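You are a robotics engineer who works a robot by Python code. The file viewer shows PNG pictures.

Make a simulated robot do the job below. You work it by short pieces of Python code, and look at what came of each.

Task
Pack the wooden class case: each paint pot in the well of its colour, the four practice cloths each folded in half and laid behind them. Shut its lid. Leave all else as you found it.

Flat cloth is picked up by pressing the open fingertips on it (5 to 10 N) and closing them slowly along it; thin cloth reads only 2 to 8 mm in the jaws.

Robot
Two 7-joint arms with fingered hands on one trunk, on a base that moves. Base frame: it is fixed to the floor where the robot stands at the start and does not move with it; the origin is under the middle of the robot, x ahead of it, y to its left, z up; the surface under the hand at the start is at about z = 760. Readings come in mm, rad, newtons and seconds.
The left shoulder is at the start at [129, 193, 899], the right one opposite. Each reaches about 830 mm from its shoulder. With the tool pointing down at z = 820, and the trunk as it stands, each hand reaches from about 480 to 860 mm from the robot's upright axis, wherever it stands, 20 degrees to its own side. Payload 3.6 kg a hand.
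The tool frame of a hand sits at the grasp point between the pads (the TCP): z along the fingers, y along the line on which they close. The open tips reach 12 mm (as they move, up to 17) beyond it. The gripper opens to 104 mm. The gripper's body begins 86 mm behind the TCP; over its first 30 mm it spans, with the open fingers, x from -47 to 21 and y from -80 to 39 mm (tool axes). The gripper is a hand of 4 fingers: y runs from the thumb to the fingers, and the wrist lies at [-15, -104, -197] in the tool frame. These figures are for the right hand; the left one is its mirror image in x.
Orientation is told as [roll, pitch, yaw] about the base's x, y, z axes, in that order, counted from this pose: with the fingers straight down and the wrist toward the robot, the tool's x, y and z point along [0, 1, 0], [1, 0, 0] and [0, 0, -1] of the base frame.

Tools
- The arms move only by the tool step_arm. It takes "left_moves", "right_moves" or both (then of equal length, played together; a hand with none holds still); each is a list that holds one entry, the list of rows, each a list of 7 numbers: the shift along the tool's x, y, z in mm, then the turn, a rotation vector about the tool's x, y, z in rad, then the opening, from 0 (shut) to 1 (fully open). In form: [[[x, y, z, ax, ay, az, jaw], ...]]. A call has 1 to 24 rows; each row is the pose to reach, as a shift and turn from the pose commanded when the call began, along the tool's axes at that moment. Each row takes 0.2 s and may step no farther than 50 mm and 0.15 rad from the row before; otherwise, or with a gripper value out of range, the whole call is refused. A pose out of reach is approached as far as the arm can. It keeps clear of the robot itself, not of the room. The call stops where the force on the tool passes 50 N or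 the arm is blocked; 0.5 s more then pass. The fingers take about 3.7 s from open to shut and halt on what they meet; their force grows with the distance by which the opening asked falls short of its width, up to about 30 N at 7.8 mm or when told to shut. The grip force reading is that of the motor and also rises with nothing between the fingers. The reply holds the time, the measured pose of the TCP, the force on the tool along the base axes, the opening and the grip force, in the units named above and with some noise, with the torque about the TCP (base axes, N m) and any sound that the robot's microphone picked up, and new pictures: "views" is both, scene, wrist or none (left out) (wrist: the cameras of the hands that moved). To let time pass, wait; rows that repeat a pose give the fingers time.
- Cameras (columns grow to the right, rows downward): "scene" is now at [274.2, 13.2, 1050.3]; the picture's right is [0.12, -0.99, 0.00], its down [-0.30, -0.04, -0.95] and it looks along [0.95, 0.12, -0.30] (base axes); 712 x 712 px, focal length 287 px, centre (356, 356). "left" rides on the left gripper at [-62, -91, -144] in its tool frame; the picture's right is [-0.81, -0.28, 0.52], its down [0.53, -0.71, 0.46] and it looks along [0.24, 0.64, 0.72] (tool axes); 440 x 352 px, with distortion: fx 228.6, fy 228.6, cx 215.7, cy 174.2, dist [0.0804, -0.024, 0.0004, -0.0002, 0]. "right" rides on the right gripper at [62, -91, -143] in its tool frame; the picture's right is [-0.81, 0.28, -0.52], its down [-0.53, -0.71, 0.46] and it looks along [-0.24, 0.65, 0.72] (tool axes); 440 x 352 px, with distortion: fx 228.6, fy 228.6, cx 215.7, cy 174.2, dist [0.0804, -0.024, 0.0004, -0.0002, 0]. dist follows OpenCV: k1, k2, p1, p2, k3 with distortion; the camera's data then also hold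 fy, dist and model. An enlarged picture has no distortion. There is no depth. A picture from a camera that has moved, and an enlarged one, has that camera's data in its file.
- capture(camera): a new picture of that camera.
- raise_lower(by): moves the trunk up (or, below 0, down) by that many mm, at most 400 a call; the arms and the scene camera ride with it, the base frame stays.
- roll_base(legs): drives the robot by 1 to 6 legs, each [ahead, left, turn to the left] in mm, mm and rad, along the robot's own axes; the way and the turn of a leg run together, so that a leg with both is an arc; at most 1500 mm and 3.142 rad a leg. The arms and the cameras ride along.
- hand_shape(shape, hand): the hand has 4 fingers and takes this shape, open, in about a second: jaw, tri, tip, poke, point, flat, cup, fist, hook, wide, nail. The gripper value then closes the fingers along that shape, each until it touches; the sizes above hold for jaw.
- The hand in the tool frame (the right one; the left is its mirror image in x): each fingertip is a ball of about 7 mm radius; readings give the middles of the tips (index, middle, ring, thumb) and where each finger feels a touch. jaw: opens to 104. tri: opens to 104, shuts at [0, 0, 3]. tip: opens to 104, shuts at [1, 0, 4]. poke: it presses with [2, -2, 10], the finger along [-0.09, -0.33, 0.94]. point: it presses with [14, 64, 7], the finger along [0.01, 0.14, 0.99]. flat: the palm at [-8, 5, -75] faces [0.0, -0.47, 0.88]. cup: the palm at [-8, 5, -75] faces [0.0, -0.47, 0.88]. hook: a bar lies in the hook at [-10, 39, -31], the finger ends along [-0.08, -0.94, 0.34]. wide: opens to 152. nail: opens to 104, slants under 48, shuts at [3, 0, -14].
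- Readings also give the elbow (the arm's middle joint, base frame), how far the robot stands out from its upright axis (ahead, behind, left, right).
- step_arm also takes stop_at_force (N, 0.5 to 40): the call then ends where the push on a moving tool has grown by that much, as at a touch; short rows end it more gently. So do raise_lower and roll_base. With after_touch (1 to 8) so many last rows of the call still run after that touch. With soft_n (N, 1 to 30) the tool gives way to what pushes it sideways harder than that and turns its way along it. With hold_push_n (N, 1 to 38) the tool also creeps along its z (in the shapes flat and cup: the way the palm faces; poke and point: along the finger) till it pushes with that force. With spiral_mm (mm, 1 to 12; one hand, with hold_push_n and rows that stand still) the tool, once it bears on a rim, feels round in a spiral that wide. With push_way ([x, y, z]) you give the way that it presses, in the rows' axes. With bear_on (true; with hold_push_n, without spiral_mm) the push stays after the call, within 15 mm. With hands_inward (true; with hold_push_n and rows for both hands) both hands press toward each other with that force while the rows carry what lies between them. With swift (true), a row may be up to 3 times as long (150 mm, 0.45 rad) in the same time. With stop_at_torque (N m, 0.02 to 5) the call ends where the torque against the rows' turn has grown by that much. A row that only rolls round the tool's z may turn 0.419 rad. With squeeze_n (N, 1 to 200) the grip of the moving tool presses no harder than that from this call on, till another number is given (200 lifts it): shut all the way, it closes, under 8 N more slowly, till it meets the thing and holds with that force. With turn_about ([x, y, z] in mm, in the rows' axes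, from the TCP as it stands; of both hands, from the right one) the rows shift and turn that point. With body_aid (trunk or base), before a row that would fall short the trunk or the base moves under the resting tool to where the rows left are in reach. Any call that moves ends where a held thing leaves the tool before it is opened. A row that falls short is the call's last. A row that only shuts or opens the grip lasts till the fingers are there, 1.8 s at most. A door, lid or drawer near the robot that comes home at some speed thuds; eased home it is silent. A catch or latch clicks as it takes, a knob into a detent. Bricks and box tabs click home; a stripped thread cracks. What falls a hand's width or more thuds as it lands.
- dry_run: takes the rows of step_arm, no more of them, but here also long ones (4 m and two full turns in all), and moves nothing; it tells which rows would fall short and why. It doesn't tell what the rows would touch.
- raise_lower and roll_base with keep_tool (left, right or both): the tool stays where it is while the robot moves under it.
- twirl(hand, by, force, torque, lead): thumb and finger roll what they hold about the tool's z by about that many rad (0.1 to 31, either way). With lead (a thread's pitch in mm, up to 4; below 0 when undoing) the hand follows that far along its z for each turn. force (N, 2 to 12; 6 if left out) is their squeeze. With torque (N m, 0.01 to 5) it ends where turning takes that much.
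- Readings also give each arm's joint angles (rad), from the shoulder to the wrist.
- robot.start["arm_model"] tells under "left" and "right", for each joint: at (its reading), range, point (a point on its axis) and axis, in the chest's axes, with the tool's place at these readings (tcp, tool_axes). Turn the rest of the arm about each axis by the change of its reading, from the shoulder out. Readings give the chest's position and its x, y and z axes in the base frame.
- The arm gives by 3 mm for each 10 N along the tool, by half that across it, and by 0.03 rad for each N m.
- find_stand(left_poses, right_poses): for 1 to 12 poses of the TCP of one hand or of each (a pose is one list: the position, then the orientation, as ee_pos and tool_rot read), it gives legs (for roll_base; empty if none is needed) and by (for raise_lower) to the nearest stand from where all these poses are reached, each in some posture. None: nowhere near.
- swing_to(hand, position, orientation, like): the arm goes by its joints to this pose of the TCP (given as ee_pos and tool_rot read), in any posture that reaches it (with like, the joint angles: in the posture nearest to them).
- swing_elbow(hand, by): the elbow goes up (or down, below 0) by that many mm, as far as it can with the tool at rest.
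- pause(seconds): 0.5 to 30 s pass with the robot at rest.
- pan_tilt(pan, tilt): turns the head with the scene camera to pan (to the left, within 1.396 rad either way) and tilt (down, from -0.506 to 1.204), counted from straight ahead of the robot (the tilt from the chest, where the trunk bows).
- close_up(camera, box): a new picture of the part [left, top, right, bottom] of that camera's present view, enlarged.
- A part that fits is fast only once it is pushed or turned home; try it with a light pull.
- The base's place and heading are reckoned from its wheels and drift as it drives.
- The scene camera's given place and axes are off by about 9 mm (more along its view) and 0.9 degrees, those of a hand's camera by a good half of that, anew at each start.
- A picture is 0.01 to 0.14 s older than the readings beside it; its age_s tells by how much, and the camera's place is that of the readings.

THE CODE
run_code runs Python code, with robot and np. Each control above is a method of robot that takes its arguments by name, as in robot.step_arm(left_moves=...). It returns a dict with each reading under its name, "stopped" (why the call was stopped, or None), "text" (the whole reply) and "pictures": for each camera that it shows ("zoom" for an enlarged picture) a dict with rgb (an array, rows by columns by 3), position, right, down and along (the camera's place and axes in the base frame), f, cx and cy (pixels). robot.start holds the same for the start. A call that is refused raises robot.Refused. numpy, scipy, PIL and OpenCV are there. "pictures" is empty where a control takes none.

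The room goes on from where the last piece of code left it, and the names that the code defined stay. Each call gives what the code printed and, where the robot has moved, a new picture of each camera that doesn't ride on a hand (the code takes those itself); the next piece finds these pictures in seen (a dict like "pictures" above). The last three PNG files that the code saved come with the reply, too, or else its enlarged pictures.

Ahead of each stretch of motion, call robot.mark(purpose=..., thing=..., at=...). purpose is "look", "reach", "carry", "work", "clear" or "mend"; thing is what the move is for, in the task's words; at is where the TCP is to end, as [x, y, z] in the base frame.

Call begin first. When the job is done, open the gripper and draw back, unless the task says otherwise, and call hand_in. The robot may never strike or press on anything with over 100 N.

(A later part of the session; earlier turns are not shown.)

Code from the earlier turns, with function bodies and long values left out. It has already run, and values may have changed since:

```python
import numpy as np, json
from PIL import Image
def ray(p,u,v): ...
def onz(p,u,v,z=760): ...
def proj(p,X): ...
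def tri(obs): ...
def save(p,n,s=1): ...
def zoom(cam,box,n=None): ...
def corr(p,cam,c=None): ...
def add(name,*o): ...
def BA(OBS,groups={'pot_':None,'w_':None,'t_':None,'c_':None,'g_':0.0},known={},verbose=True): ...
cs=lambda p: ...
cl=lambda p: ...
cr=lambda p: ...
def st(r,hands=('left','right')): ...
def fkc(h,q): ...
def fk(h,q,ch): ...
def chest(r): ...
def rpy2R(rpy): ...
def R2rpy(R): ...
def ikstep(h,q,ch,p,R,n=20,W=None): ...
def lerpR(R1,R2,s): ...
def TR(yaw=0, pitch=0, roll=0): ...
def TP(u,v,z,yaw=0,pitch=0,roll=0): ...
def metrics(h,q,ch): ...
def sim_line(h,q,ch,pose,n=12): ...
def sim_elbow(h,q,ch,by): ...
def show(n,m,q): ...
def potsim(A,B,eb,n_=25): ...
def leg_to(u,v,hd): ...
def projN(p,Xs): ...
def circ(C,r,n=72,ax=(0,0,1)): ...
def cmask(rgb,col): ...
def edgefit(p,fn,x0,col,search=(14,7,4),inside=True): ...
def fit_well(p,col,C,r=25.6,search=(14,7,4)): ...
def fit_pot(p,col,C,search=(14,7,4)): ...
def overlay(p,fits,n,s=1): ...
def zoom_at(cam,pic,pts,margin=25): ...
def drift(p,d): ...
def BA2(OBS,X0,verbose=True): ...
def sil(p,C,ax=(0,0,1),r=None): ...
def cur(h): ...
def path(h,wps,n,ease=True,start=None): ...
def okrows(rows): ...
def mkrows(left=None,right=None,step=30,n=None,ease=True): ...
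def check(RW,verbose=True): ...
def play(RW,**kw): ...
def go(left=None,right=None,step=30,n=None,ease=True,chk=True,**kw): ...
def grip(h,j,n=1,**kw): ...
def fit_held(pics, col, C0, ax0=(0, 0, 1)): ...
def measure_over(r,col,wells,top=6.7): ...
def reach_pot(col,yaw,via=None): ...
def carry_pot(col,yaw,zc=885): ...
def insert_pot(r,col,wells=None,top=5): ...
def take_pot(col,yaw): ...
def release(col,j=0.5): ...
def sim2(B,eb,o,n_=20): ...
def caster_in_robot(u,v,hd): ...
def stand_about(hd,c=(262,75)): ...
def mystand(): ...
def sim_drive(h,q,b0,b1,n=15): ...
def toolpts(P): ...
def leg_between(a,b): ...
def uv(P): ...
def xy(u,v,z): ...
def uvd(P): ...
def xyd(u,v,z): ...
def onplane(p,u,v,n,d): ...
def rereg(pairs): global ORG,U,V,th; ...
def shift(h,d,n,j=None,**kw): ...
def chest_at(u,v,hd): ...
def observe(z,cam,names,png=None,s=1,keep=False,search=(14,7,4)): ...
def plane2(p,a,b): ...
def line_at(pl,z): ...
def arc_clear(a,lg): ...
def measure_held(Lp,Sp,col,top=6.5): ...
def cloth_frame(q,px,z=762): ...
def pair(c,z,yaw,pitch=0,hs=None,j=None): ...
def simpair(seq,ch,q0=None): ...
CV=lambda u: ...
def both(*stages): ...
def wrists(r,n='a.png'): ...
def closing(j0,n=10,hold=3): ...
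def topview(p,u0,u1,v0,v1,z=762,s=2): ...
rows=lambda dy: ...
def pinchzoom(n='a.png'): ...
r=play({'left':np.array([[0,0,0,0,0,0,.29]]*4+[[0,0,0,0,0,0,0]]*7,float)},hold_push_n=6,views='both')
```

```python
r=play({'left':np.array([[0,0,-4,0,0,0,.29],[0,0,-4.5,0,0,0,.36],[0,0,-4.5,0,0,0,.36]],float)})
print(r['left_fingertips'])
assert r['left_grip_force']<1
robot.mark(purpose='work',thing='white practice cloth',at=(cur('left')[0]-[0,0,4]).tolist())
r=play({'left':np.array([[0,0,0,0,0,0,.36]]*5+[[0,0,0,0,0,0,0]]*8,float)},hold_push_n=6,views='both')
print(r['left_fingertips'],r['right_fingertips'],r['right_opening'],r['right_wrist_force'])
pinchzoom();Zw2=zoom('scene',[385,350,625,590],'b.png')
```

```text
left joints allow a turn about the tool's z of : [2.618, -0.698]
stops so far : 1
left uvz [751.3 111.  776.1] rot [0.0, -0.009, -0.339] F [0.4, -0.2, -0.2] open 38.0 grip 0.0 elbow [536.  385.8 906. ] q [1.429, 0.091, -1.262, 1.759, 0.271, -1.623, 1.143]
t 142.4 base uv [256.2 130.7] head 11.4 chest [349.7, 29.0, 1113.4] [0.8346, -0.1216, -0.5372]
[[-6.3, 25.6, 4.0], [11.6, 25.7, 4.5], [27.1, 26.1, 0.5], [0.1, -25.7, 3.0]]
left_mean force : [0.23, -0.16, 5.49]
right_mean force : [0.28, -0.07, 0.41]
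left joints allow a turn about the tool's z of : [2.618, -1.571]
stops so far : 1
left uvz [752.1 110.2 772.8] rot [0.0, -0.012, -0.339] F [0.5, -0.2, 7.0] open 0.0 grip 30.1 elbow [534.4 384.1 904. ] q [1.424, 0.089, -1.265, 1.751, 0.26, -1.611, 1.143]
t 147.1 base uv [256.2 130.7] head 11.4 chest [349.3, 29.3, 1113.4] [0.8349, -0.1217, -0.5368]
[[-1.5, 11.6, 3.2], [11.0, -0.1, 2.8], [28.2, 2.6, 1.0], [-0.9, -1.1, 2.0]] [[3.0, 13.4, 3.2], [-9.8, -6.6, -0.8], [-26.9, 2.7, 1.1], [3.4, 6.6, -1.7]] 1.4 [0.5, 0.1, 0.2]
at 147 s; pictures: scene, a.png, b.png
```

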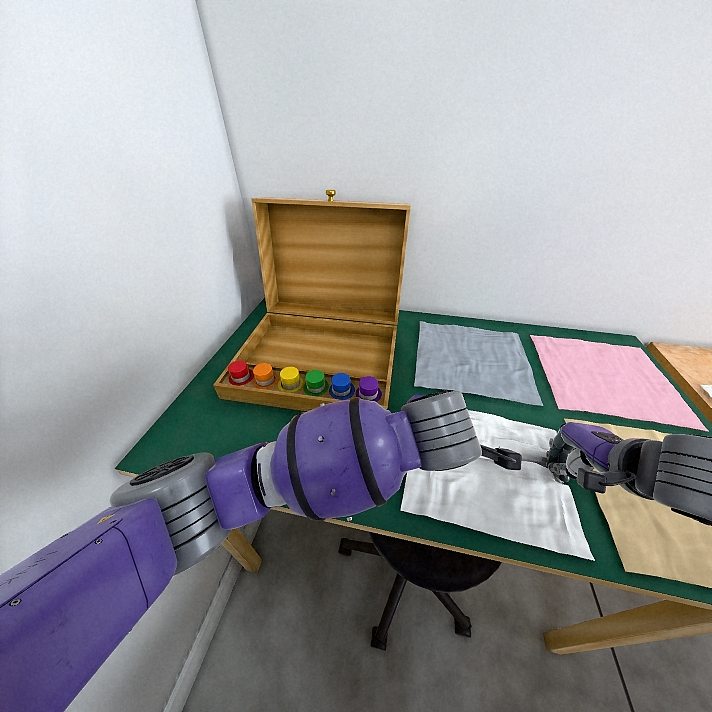

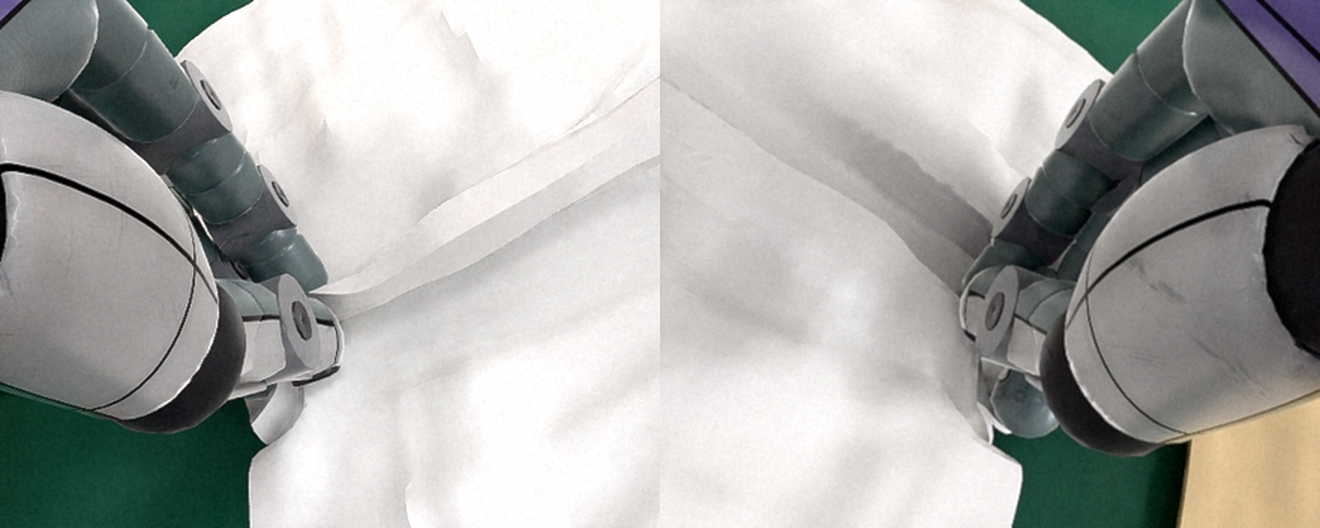

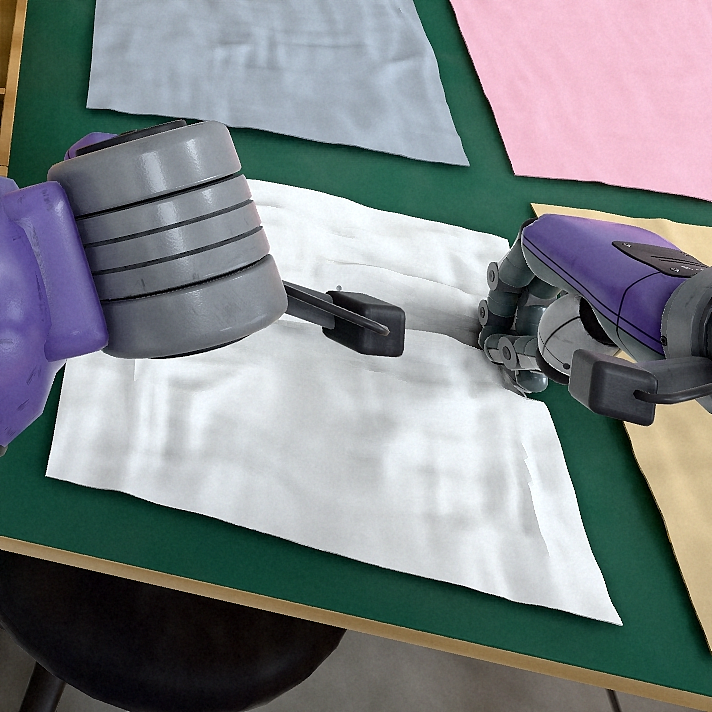

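```python
def held_pair():
    a,b=uv(cur('left')[0]),uv(cur('right')[0]);return (a+b)/2,np.linalg.norm((a-b)[:2])/2
c,hs=held_pair();print(c,hs)
robot.mark(purpose='work',thing='white practice cloth (fold)',at=pair(c,930,0)['left'][0].tolist())
r=go(**both(pair(c,800,0,0,hs,0),pair(c+[4,3,0],865,0,4,hs,0),pair(c+[35,25,0],925,0,12,hs,0)),step=12,views='both')
wrists(r);Zh=zoom('scene',[370,300,630,560],'b.png')
```

```text
[748.6   5.2 772.3] 105.04879818446284
left[14]     wall   171 tab    47 lim 0.19@6 err 0.1 elbow [571. 399. 965.] [1.64, 0.1, -1.11, 1.92, 0.32, -1.78, 1.08]
right[14]    wall   618 tab   115 lim 0.11@4 err 0.1 elbow [ 484. -333. 1101.] [2.09, 1.5, -1.55, 2.4, 0.75, -1.21, 1.26]
dry: ['every row is in reach']
left joints allow a turn about the tool's z of : [3.316, -0.349]
right joints allow a turn about the tool's z of : [1.745, -4.014]
stops so far : 1
left uvz [783.1 135.9 921.8] rot [0.003, -0.206, -0.342] F [0.2, -0.3, 0.0] open 0.0 grip 29.4 elbow [574.5 405.8 975. ] q [1.677, 0.127, -1.157, 1.925, 0.361, -1.765, 1.124]
right uvz [784.4 -74.7 924.5] rot [0.004, -0.204, -0.344] F [0.3, 0.0, -0.1] open 0.0 grip 3.0 elbow [ 485.2 -332.9 1100. ] q [2.037, 1.492, -1.494, 2.393, 0.754, -1.213, 1.257]
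t 150.3 base uv [256.2 130.7] head 11.4 chest [349.6, 29.0, 1114.2] [0.8351, -0.1217, -0.5365]
at 151 s; pictures: scene, a.png, b.png
```

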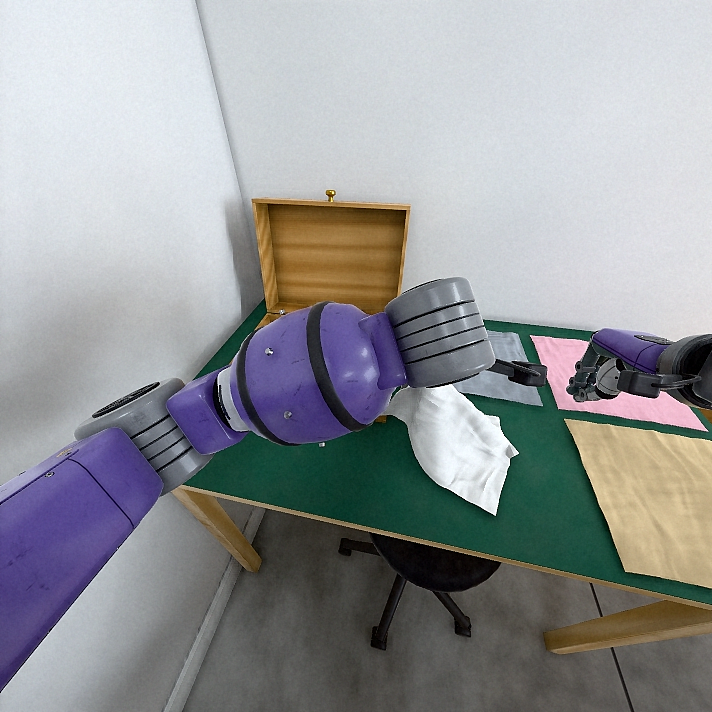

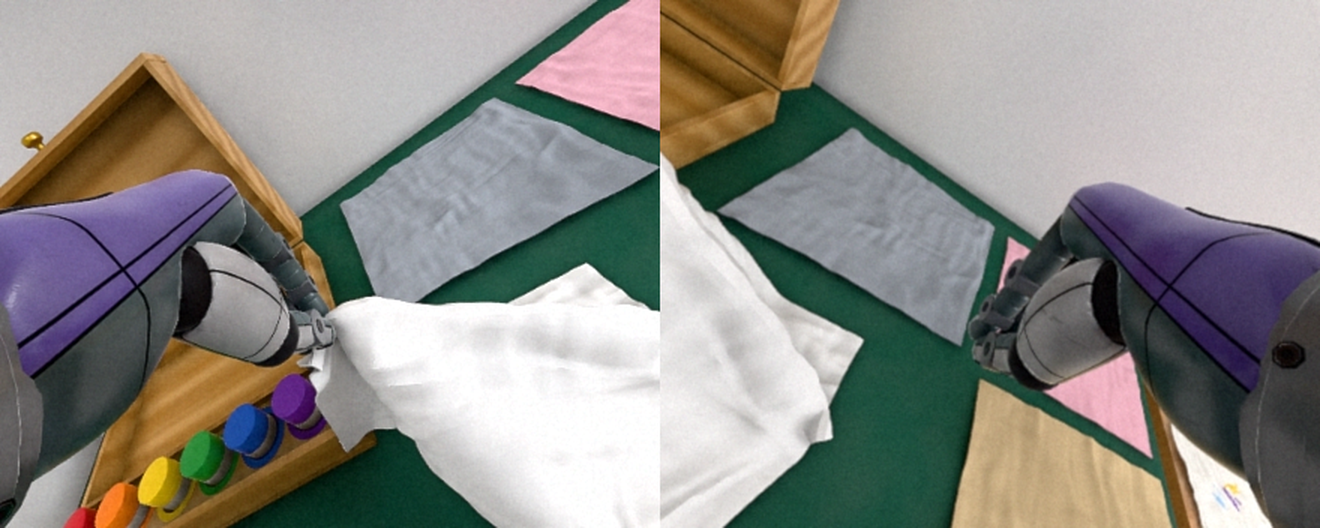

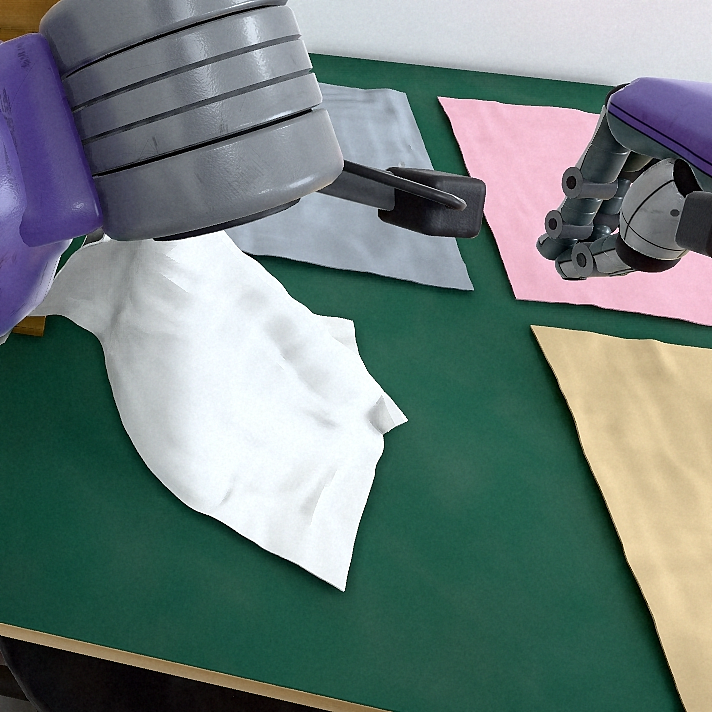

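```python
Lp,Rp=r['pictures']['left'],r['pictures']['right'];print(r['left_fingertips'],r['right_fingertips'])
print('far right',[uv(x) if i==0 else x for i,x in enumerate(tri([(cs(Zh),354,320),(cr(Rp),(863-660)/1.5,340/1.5),(cl(Lp),587/1.5,263/1.5)]))])
print('ridge tip',[uv(x) if i==0 else x for i,x in enumerate(tri([(cs(Zh),407,421),(cr(Rp),(832-660)/1.5,439/1.5)]))])
print('near right',uv(onz(cs(Zh),345,591,762)),'near edge',uv(onz(cs(Zh),190,507,762)))
save(Lp,'a.png',2);save(Rp,'b.png',2);save(zoom('scene',[360,360,540,540]),'c.png')
```

```text
[[-1.5, 11.6, 3.2], [11.7, 0.0, 3.9], [27.7, 1.3, 1.1], [-0.9, -1.1, 2.0]] [[6.6, 1.2, 4.1], [-9.3, 2.0, 2.3], [-26.9, 2.7, 1.1], [-1.0, -8.2, 1.5]]
far right [array([847.6, -28.6, 765.9]), [0.5, 0.4, 0.3]]
ridge tip [array([763. , -43.2, 777.3]), [0.1, 0.1]]
near right [658.8   3.9 762. ] near edge [688.5  86.2 762. ]
at 151 s; pictures: a.png, b.png, c.png
```

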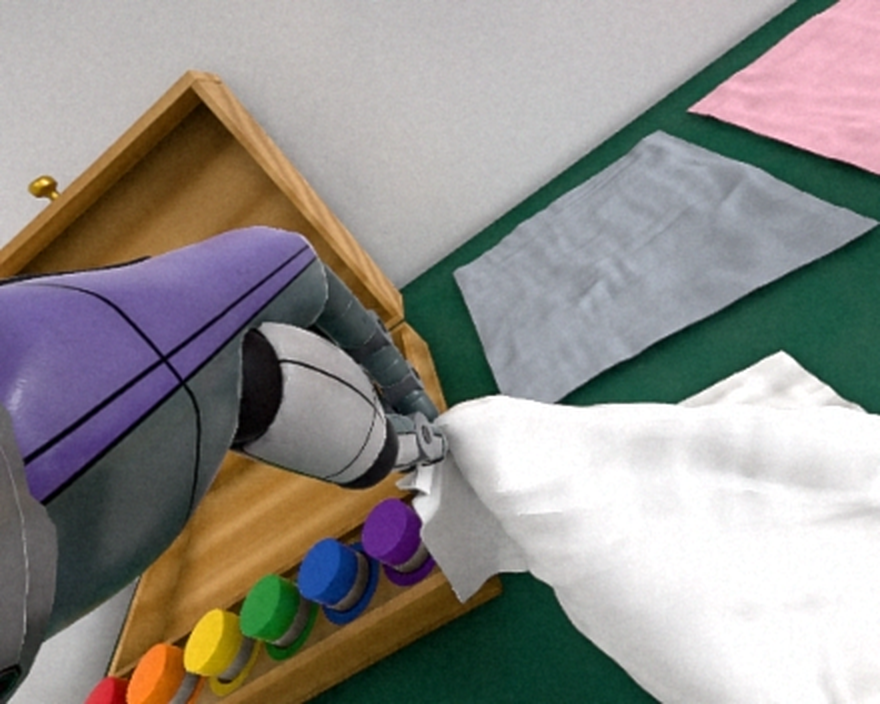

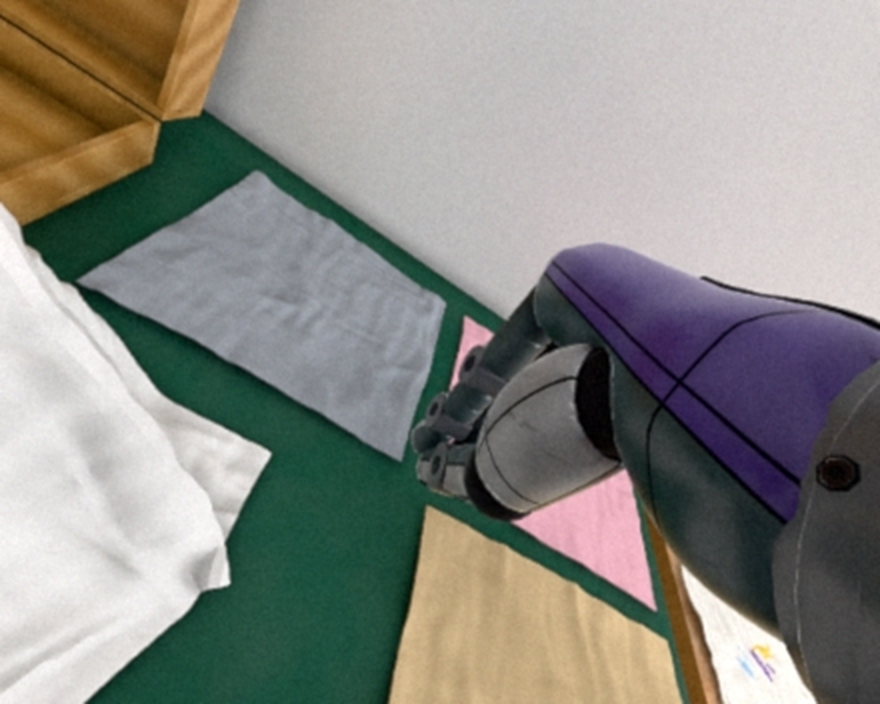

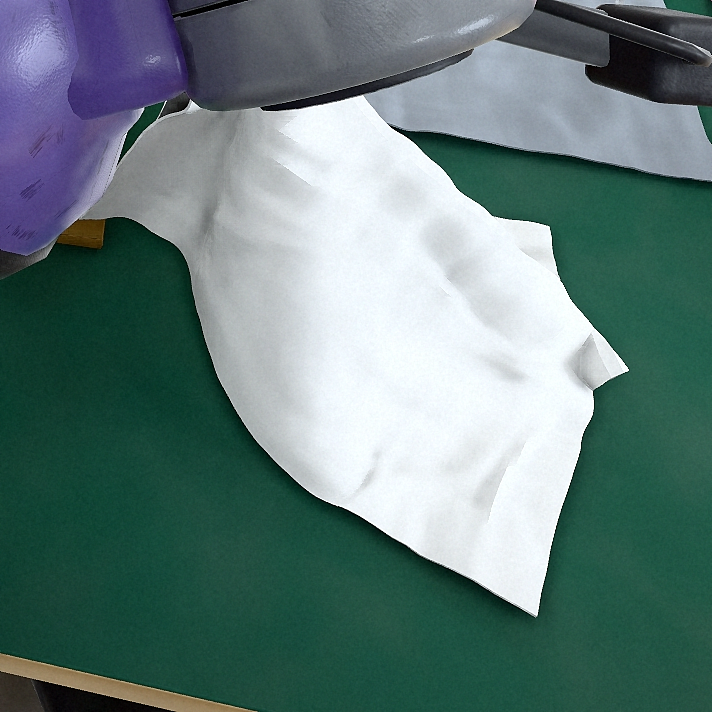

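```python
robot.mark(purpose='mend',thing='white practice cloth',at=xy(757,-25,835).tolist())
r=go(left=[(*TP(768,156,890,0,6),0),(*TP(752,176,835,0,0),0)],right=[(*TP(772,-65,885,0,6),.55),(*TP(757,-45,845,0,0),.55)],n=10,views='both')
Lp,Rp=r['pictures']['left'],r['pictures']['right'];save(Lp,'a.png',2);save(Rp,'b.png',2);Zh=zoom('scene',[360,360,560,560],'c.png')
```

```text
left[10]     wall   128 tab    70 lim 0.24@6 err 0.1 elbow [540. 442. 936.] [1.53, 0.26, -1.16, 1.95, 0.45, -1.7, 1.1]
right[10]    wall   618 tab   182 lim 0.12@4 err 0.1 elbow [ 522. -315. 1083.] [1.93, 1.35, -1.59, 2.34, 0.75, -1.25, 1.34]
dry: ['every row is in reach']
left joints allow a turn about the tool's z of : [3.84, -1.92]
right joints allow a turn about the tool's z of : [1.745, -4.014]
stops so far : 1
left uvz [752.3 175.7 834.6] rot [0.0, -0.004, -0.344] F [0.2, -0.3, 0.2] open 0.0 grip 29.9 elbow [543.3 445.7 940. ] q [1.553, 0.272, -1.183, 1.95, 0.469, -1.693, 1.117]
right uvz [757.5 -45.2 845.4] rot [-0.007, -0.003, -0.342] F [0.2, 0.0, 0.0] open 55.2 grip 0.1 elbow [ 524.3 -314.8 1087. ] q [2.019, 1.351, -1.674, 2.347, 0.754, -1.248, 1.358]
t 153.2 base uv [256.2 130.7] head 11.4 chest [350.1, 29.0, 1112.2] [0.8339, -0.1215, -0.5383]
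at 153 s; pictures: scene, a.png, b.png, c.png
```

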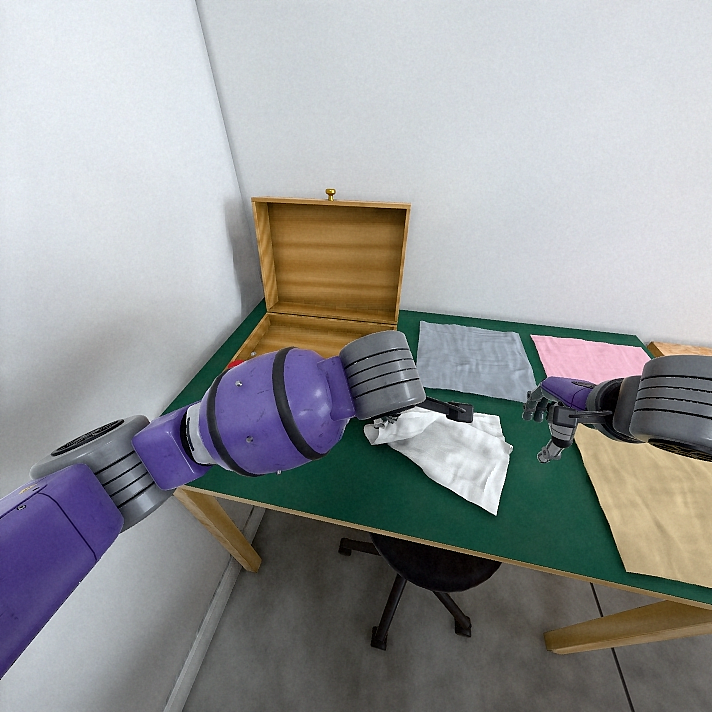

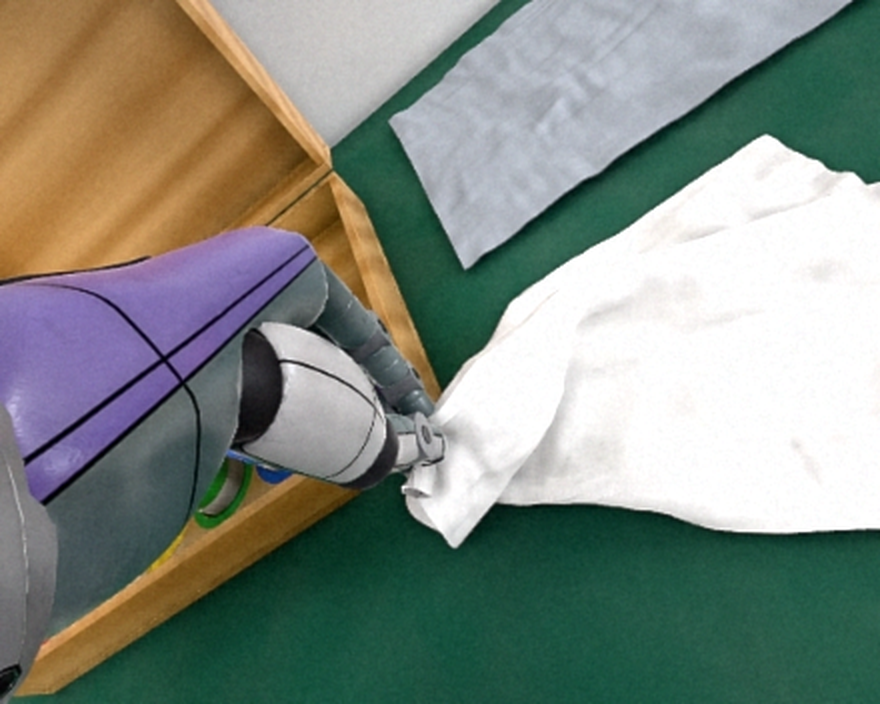

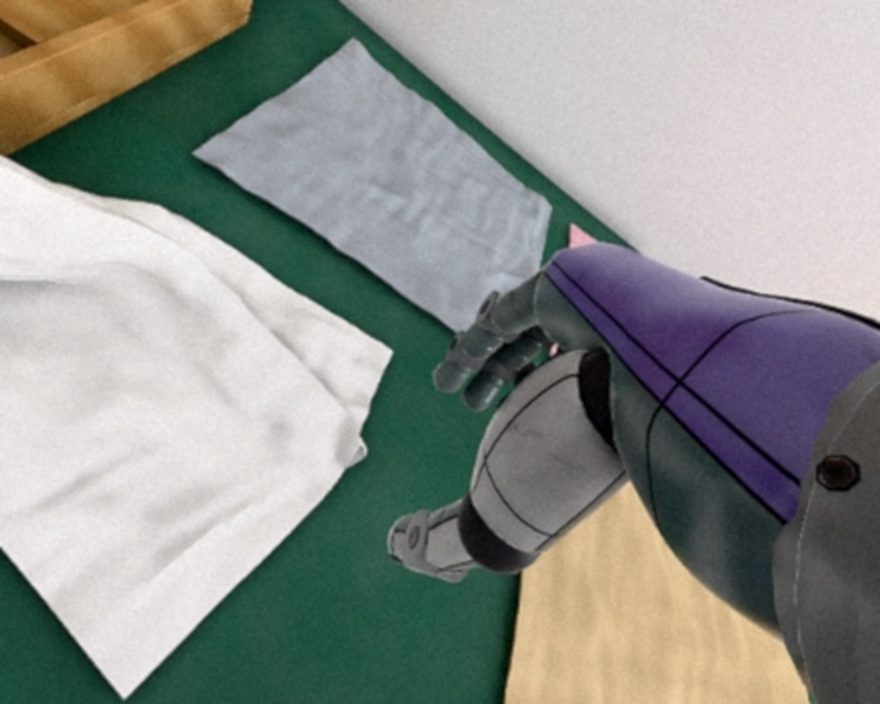

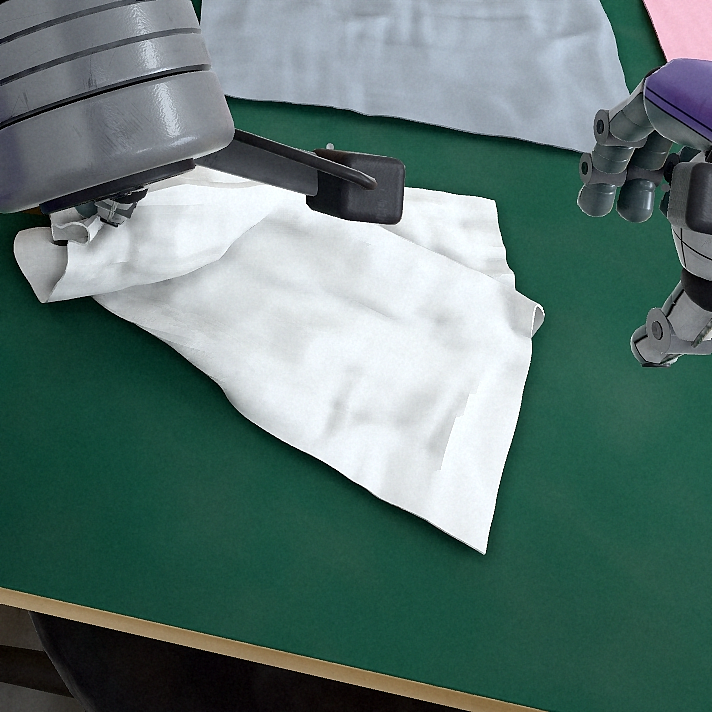

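```python
Zr=zoom('right',[0,90,260,298])
Image.fromarray(np.hstack([topview(cs(Zh),630,890,-90,190,764,2.3),topview(cr(Rp),630,890,-90,190,764,2.3)])).save('a.png')
for n,a,b in[('nearR',(486,554),(126,698)),('farR',(494,199),(392,351)),('tip',(543,312),(366,452)),('pleat start',(533,338),(345,467)),('pleat far',(516,275),(368,410))]:
    P,e=tri([(cs(Zh),*a),(cr(Rp),b[0]/2,b[1]/2)]);print(n,uv(P),e)
save(zoom('scene',[485,405,535,475]),'b.png');save(zoom('right',[130,160,230,240]),'c.png',2)
```

```text
nearR [657.5   5.2 764.9] [0.3, 0.3]
farR [848.1 -26.9 766.2] [0.5, 0.5]
tip [774.8 -35.9 773.8] [0.2, 0.2]
pleat start [764.5 -31.1 766.8] [1.0, 1.0]
pleat far [800.1 -29.2 767.2] [1.3, 1.3]
at 153 s; pictures: a.png, b.png, c.png
```

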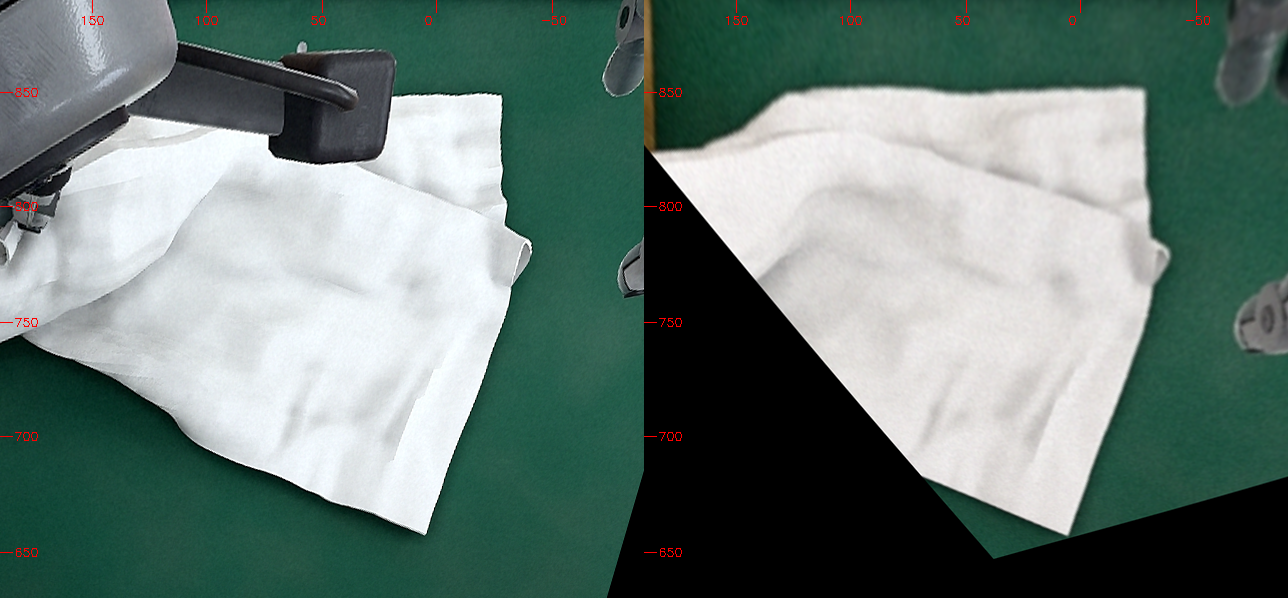

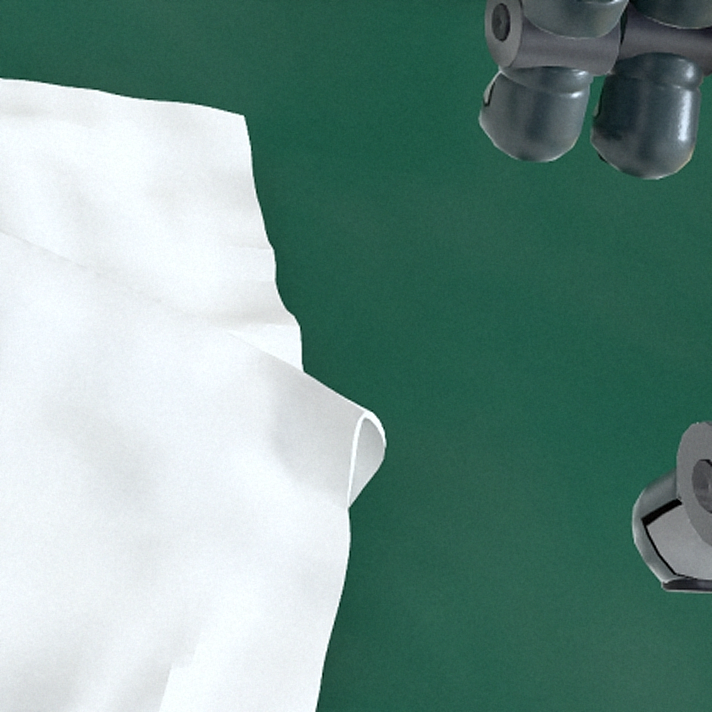

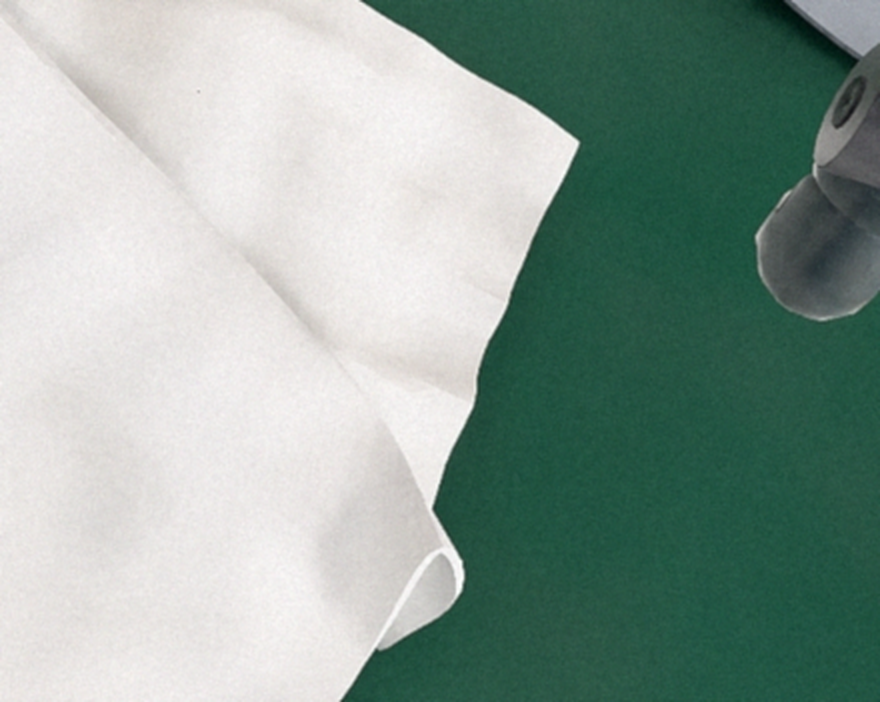

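```python
r=go(left=[(*TP(742,160,885,0,2),0),(*TP(732,140,922,0,6),0)],right=[(*TP(768,-40,835,0,0,-15),.38)],n=9,views='both')
Lp,Rp=r['pictures']['left'],r['pictures']['right'];save(Lp,'a.png',2);save(Rp,'b.png',2);Zh=zoom('scene',[400,360,580,540],'c.png')
```

```text
left[9]      wall   126 tab    74 lim 0.09@6 err 0.1 elbow [574. 410. 975.] [1.68, 0.14, -1.14, 2.06, 0.48, -1.92, 1.2]
right[9]     wall   618 tab   162 lim 0.17@4 err 0.1 elbow [ 493. -330. 1087.] [1.96, 1.46, -1.68, 2.26, 0.81, -0.88, 1.36]
dry: ['every row is in reach']
left joints allow a turn about the tool's z of : [4.014, -1.745]
right joints allow a turn about the tool's z of : [1.92, -0.524]
stops so far : 1
left uvz [731.9 140.2 922. ] rot [-0.005, -0.099, -0.344] F [0.3, -0.3, -0.2] open 0.0 grip 30.2 elbow [ 583.8  430.4 1017. ] q [1.838, 0.202, -1.278, 2.058, 0.632, -1.82, 1.353]
right uvz [767.6 -40.1 834.3] rot [0.262, -0.002, -0.34] F [0.4, 0.0, 0.1] open 40.8 grip 0.1 elbow [ 492.7 -330.3 1087. ] q [1.951, 1.463, -1.677, 2.264, 0.806, -0.873, 1.365]
t 155.5 base uv [256.2 130.7] head 11.4 chest [350.0, 29.0, 1112.5] [0.8341, -0.1216, -0.538]
at 156 s; pictures: scene, a.png, b.png, c.png
```

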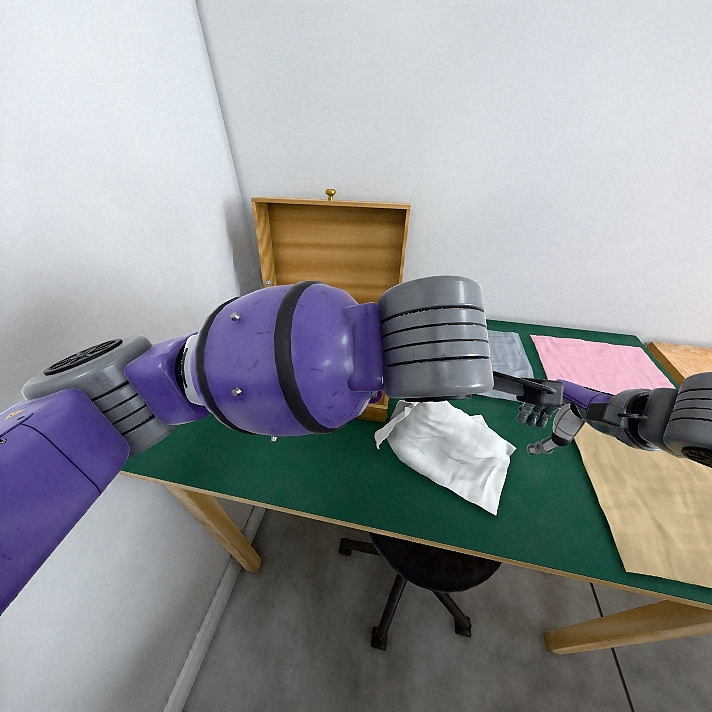

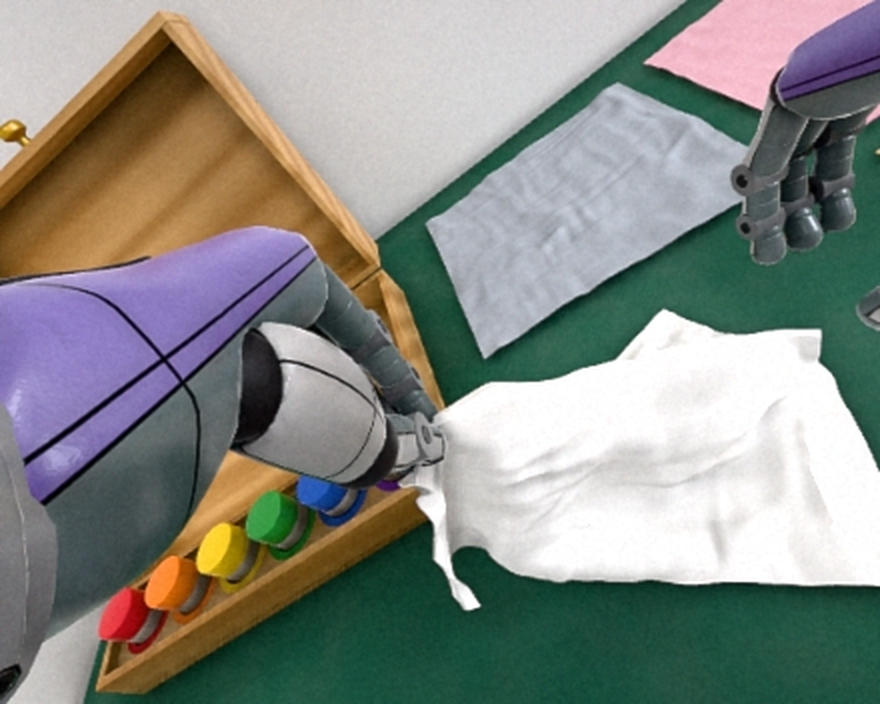

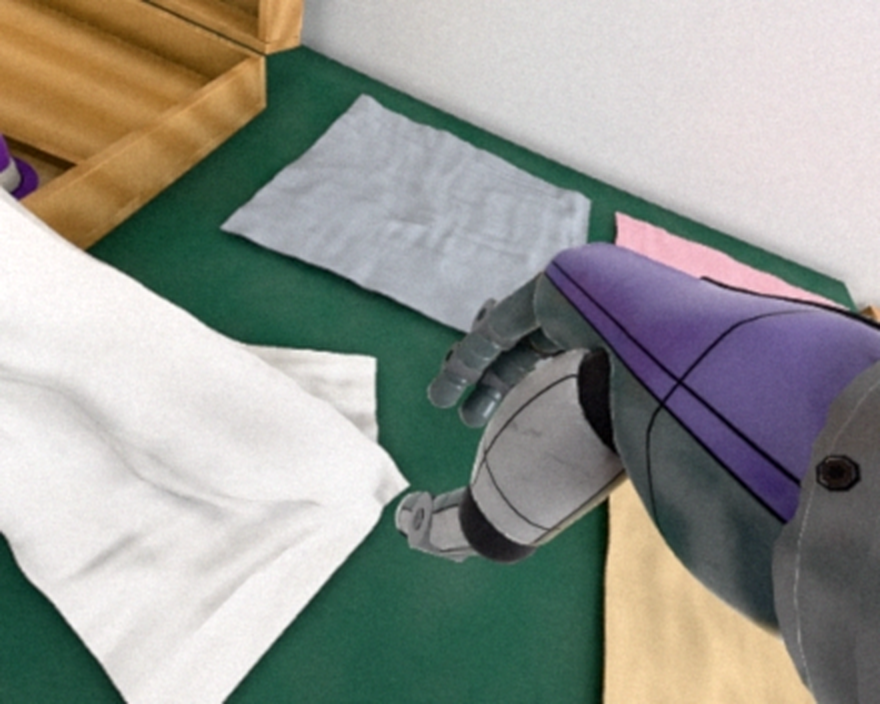

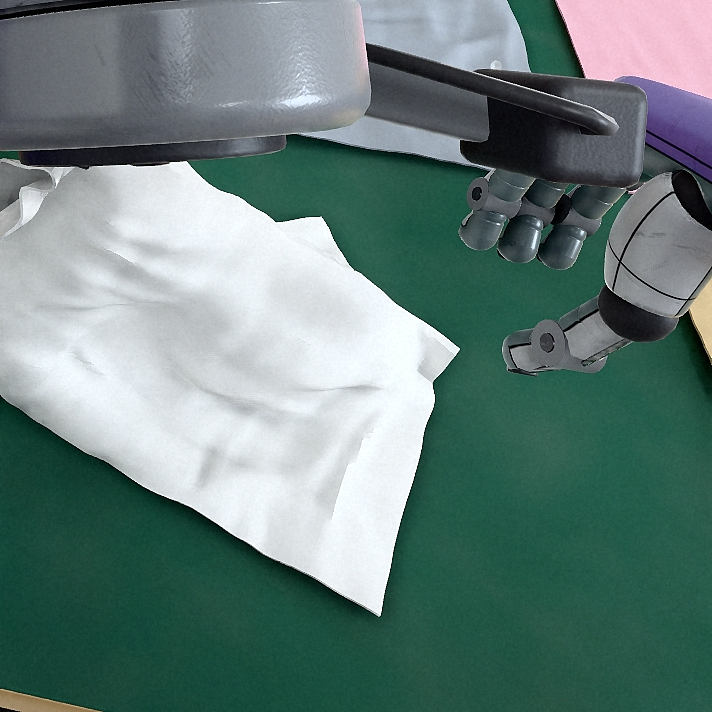

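```python
P,e=tri([(cs(Zh),459,348),(cr(Rp),409/2,486/2),(cl(Lp),821/2,330/2)]);print('tip',uv(P),e)
def edge_pts(p,a,b,n=30): return [np.array(a)+(np.array(b)-a)*t for t in np.linspace(0,1,n)]
sil_s=[(459,348),(405,308),(355,270),(320,250),(277,222),(230,193)]
sil_r=[(409,486),(378,443),(335,410),(290,378),(245,345),(150,290),(80,248)]
sil_l=[(821,330),(760,333),(715,333),(660,345),(618,359),(560,378),(490,382)]
def at_v(p,pts,v):
    out=[]
    for a in pts:
        o_,d=ray(p,*a);out.append((o_,d))
    return out
from scipy.optimize import minimize
def poly_dist(P2,pts):
    pts=np.array(pts,float);best=1e9
    for a,b in zip(pts[:-1],pts[1:]):
        t=np.clip((P2-a)@(b-a)/((b-a)@(b-a)),0,1);best=min(best,np.linalg.norm(a+t*(b-a)-P2))
    return best
for v_ in(-25,-10,5,20,40):
    f=lambda x:poly_dist(proj(cs(Zh),xy(x[0],v_,x[1])),sil_s)**2/2+poly_dist(proj(cr(Rp),xy(x[0],v_,x[1]))*2,sil_r)**2+poly_dist(proj(cl(Lp),xy(x[0],v_,x[1]))*2,sil_l)**2
    o_=minimize(f,[775,800],method='Nelder-Mead');print(v_,o_.x,round(o_.fun,1))
print(uv(Zh['position']),uv(Rp['position']),uv(Lp['position']))
save(zoom('right',[100,140,240,280]),'a.png',2)
```

```text
tip [769.9 -38.6 782.1] [0.6, 0.4, 0.8]
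-25 [777.8 784.5] 0.4
-10 [780.9 793.7] 3.1
5 [777.2 809.9] 24.8
20 [775.5 821.3] 27.4
40 [774.  834.1] 16.8
[ 455.6  172.1 1217.6] [676.  -17.9 988.8] [ 627.2   78.3 1054.7]
at 156 s; pictures: a.png
```

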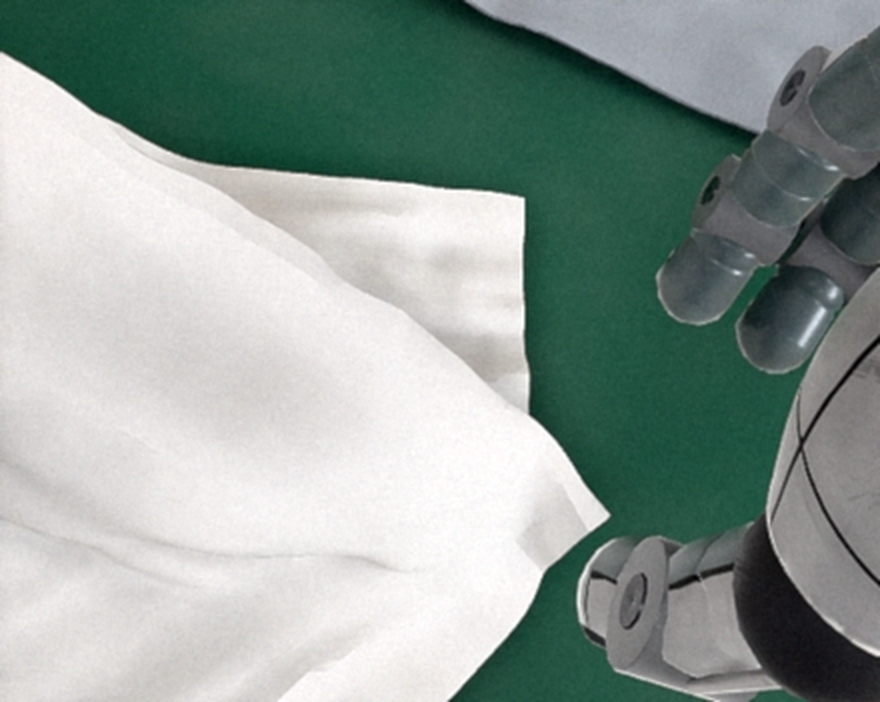

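```python
robot.mark(purpose='mend',thing='white practice cloth',at=xy(773,1,784).tolist())
r=go(left=[(*TP(732,141,917,0,6),0)],right=[(*TP(773,-10,815,0,0,-20),.40),(*TP(773,1,784,0,0,-20),.40)],n=7,views='wrist')
save(zoom('right',[140,140,300,268]),'a.png',2)
r=grip('right',0,1,squeeze_n=20,views='both');print(r['right_fingertips'])
save(zoom('right',[140,140,300,268]),'b.png',2);save(zoom('left',[250,90,440,242]),'c.png',2)
```

```text
left[7]      wall   139 tab   136 lim 0.19@6 err 0.0 elbow [ 583.  431. 1015.] [1.83, 0.21, -1.29, 2.06, 0.62, -1.82, 1.36]
right[7]     wall   618 tab   104 lim 0.26@4 err 0.0 elbow [ 526. -311. 1065.] [1.82, 1.32, -1.73, 2.18, 0.57, -0.77, 1.61]
dry: ['every row is in reach']
left joints allow a turn about the tool's z of : [4.014, -1.92]
right joints allow a turn about the tool's z of : [2.094, -0.524]
stops so far : 1
left uvz [731.5 141.1 916.7] rot [-0.003, -0.106, -0.344] F [0.4, -0.4, -0.1] open 0.0 grip 30.4 elbow [ 584.9  436.1 1028. ] q [1.874, 0.222, -1.335, 2.065, 0.648, -1.782, 1.4]
right uvz [773.6   1.5 784.1] rot [0.356, -0.002, -0.34] F [0.5, 0.1, -0.1] open 41.8 grip 0.0 elbow [ 525.2 -311.3 1064. ] q [1.801, 1.325, -1.703, 2.18, 0.572, -0.759, 1.606]
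t 157.8 base uv [256.2 130.7] head 11.4 chest [349.9, 29.0, 1113.1] [0.8344, -0.1216, -0.5375]
left_mean force : [0.36, -0.36, -0.11]
right_mean force : [0.42, 0.14, -0.05]
right joints allow a turn about the tool's z of : [2.094, -0.524]
stops so far : 1
right uvz [773.3   1.4 784.3] rot [0.354, -0.002, -0.34] F [0.5, 0.2, 0.1] open 0.0 grip 19.9 elbow [ 525.2 -311.3 1064. ] q [1.801, 1.325, -1.703, 2.182, 0.574, -0.757, 1.604]
t 160.2 base uv [256.2 130.7] head 11.4 chest [349.8, 29.0, 1113.1] [0.8345, -0.1216, -0.5375]
[[8.2, 4.0, 4.8], [-12.1, -0.9, 4.4], [-26.9, -0.1, 0.2], [1.8, -7.4, 4.3]]
at 161 s; pictures: scene, a.png, b.png, c.png
```

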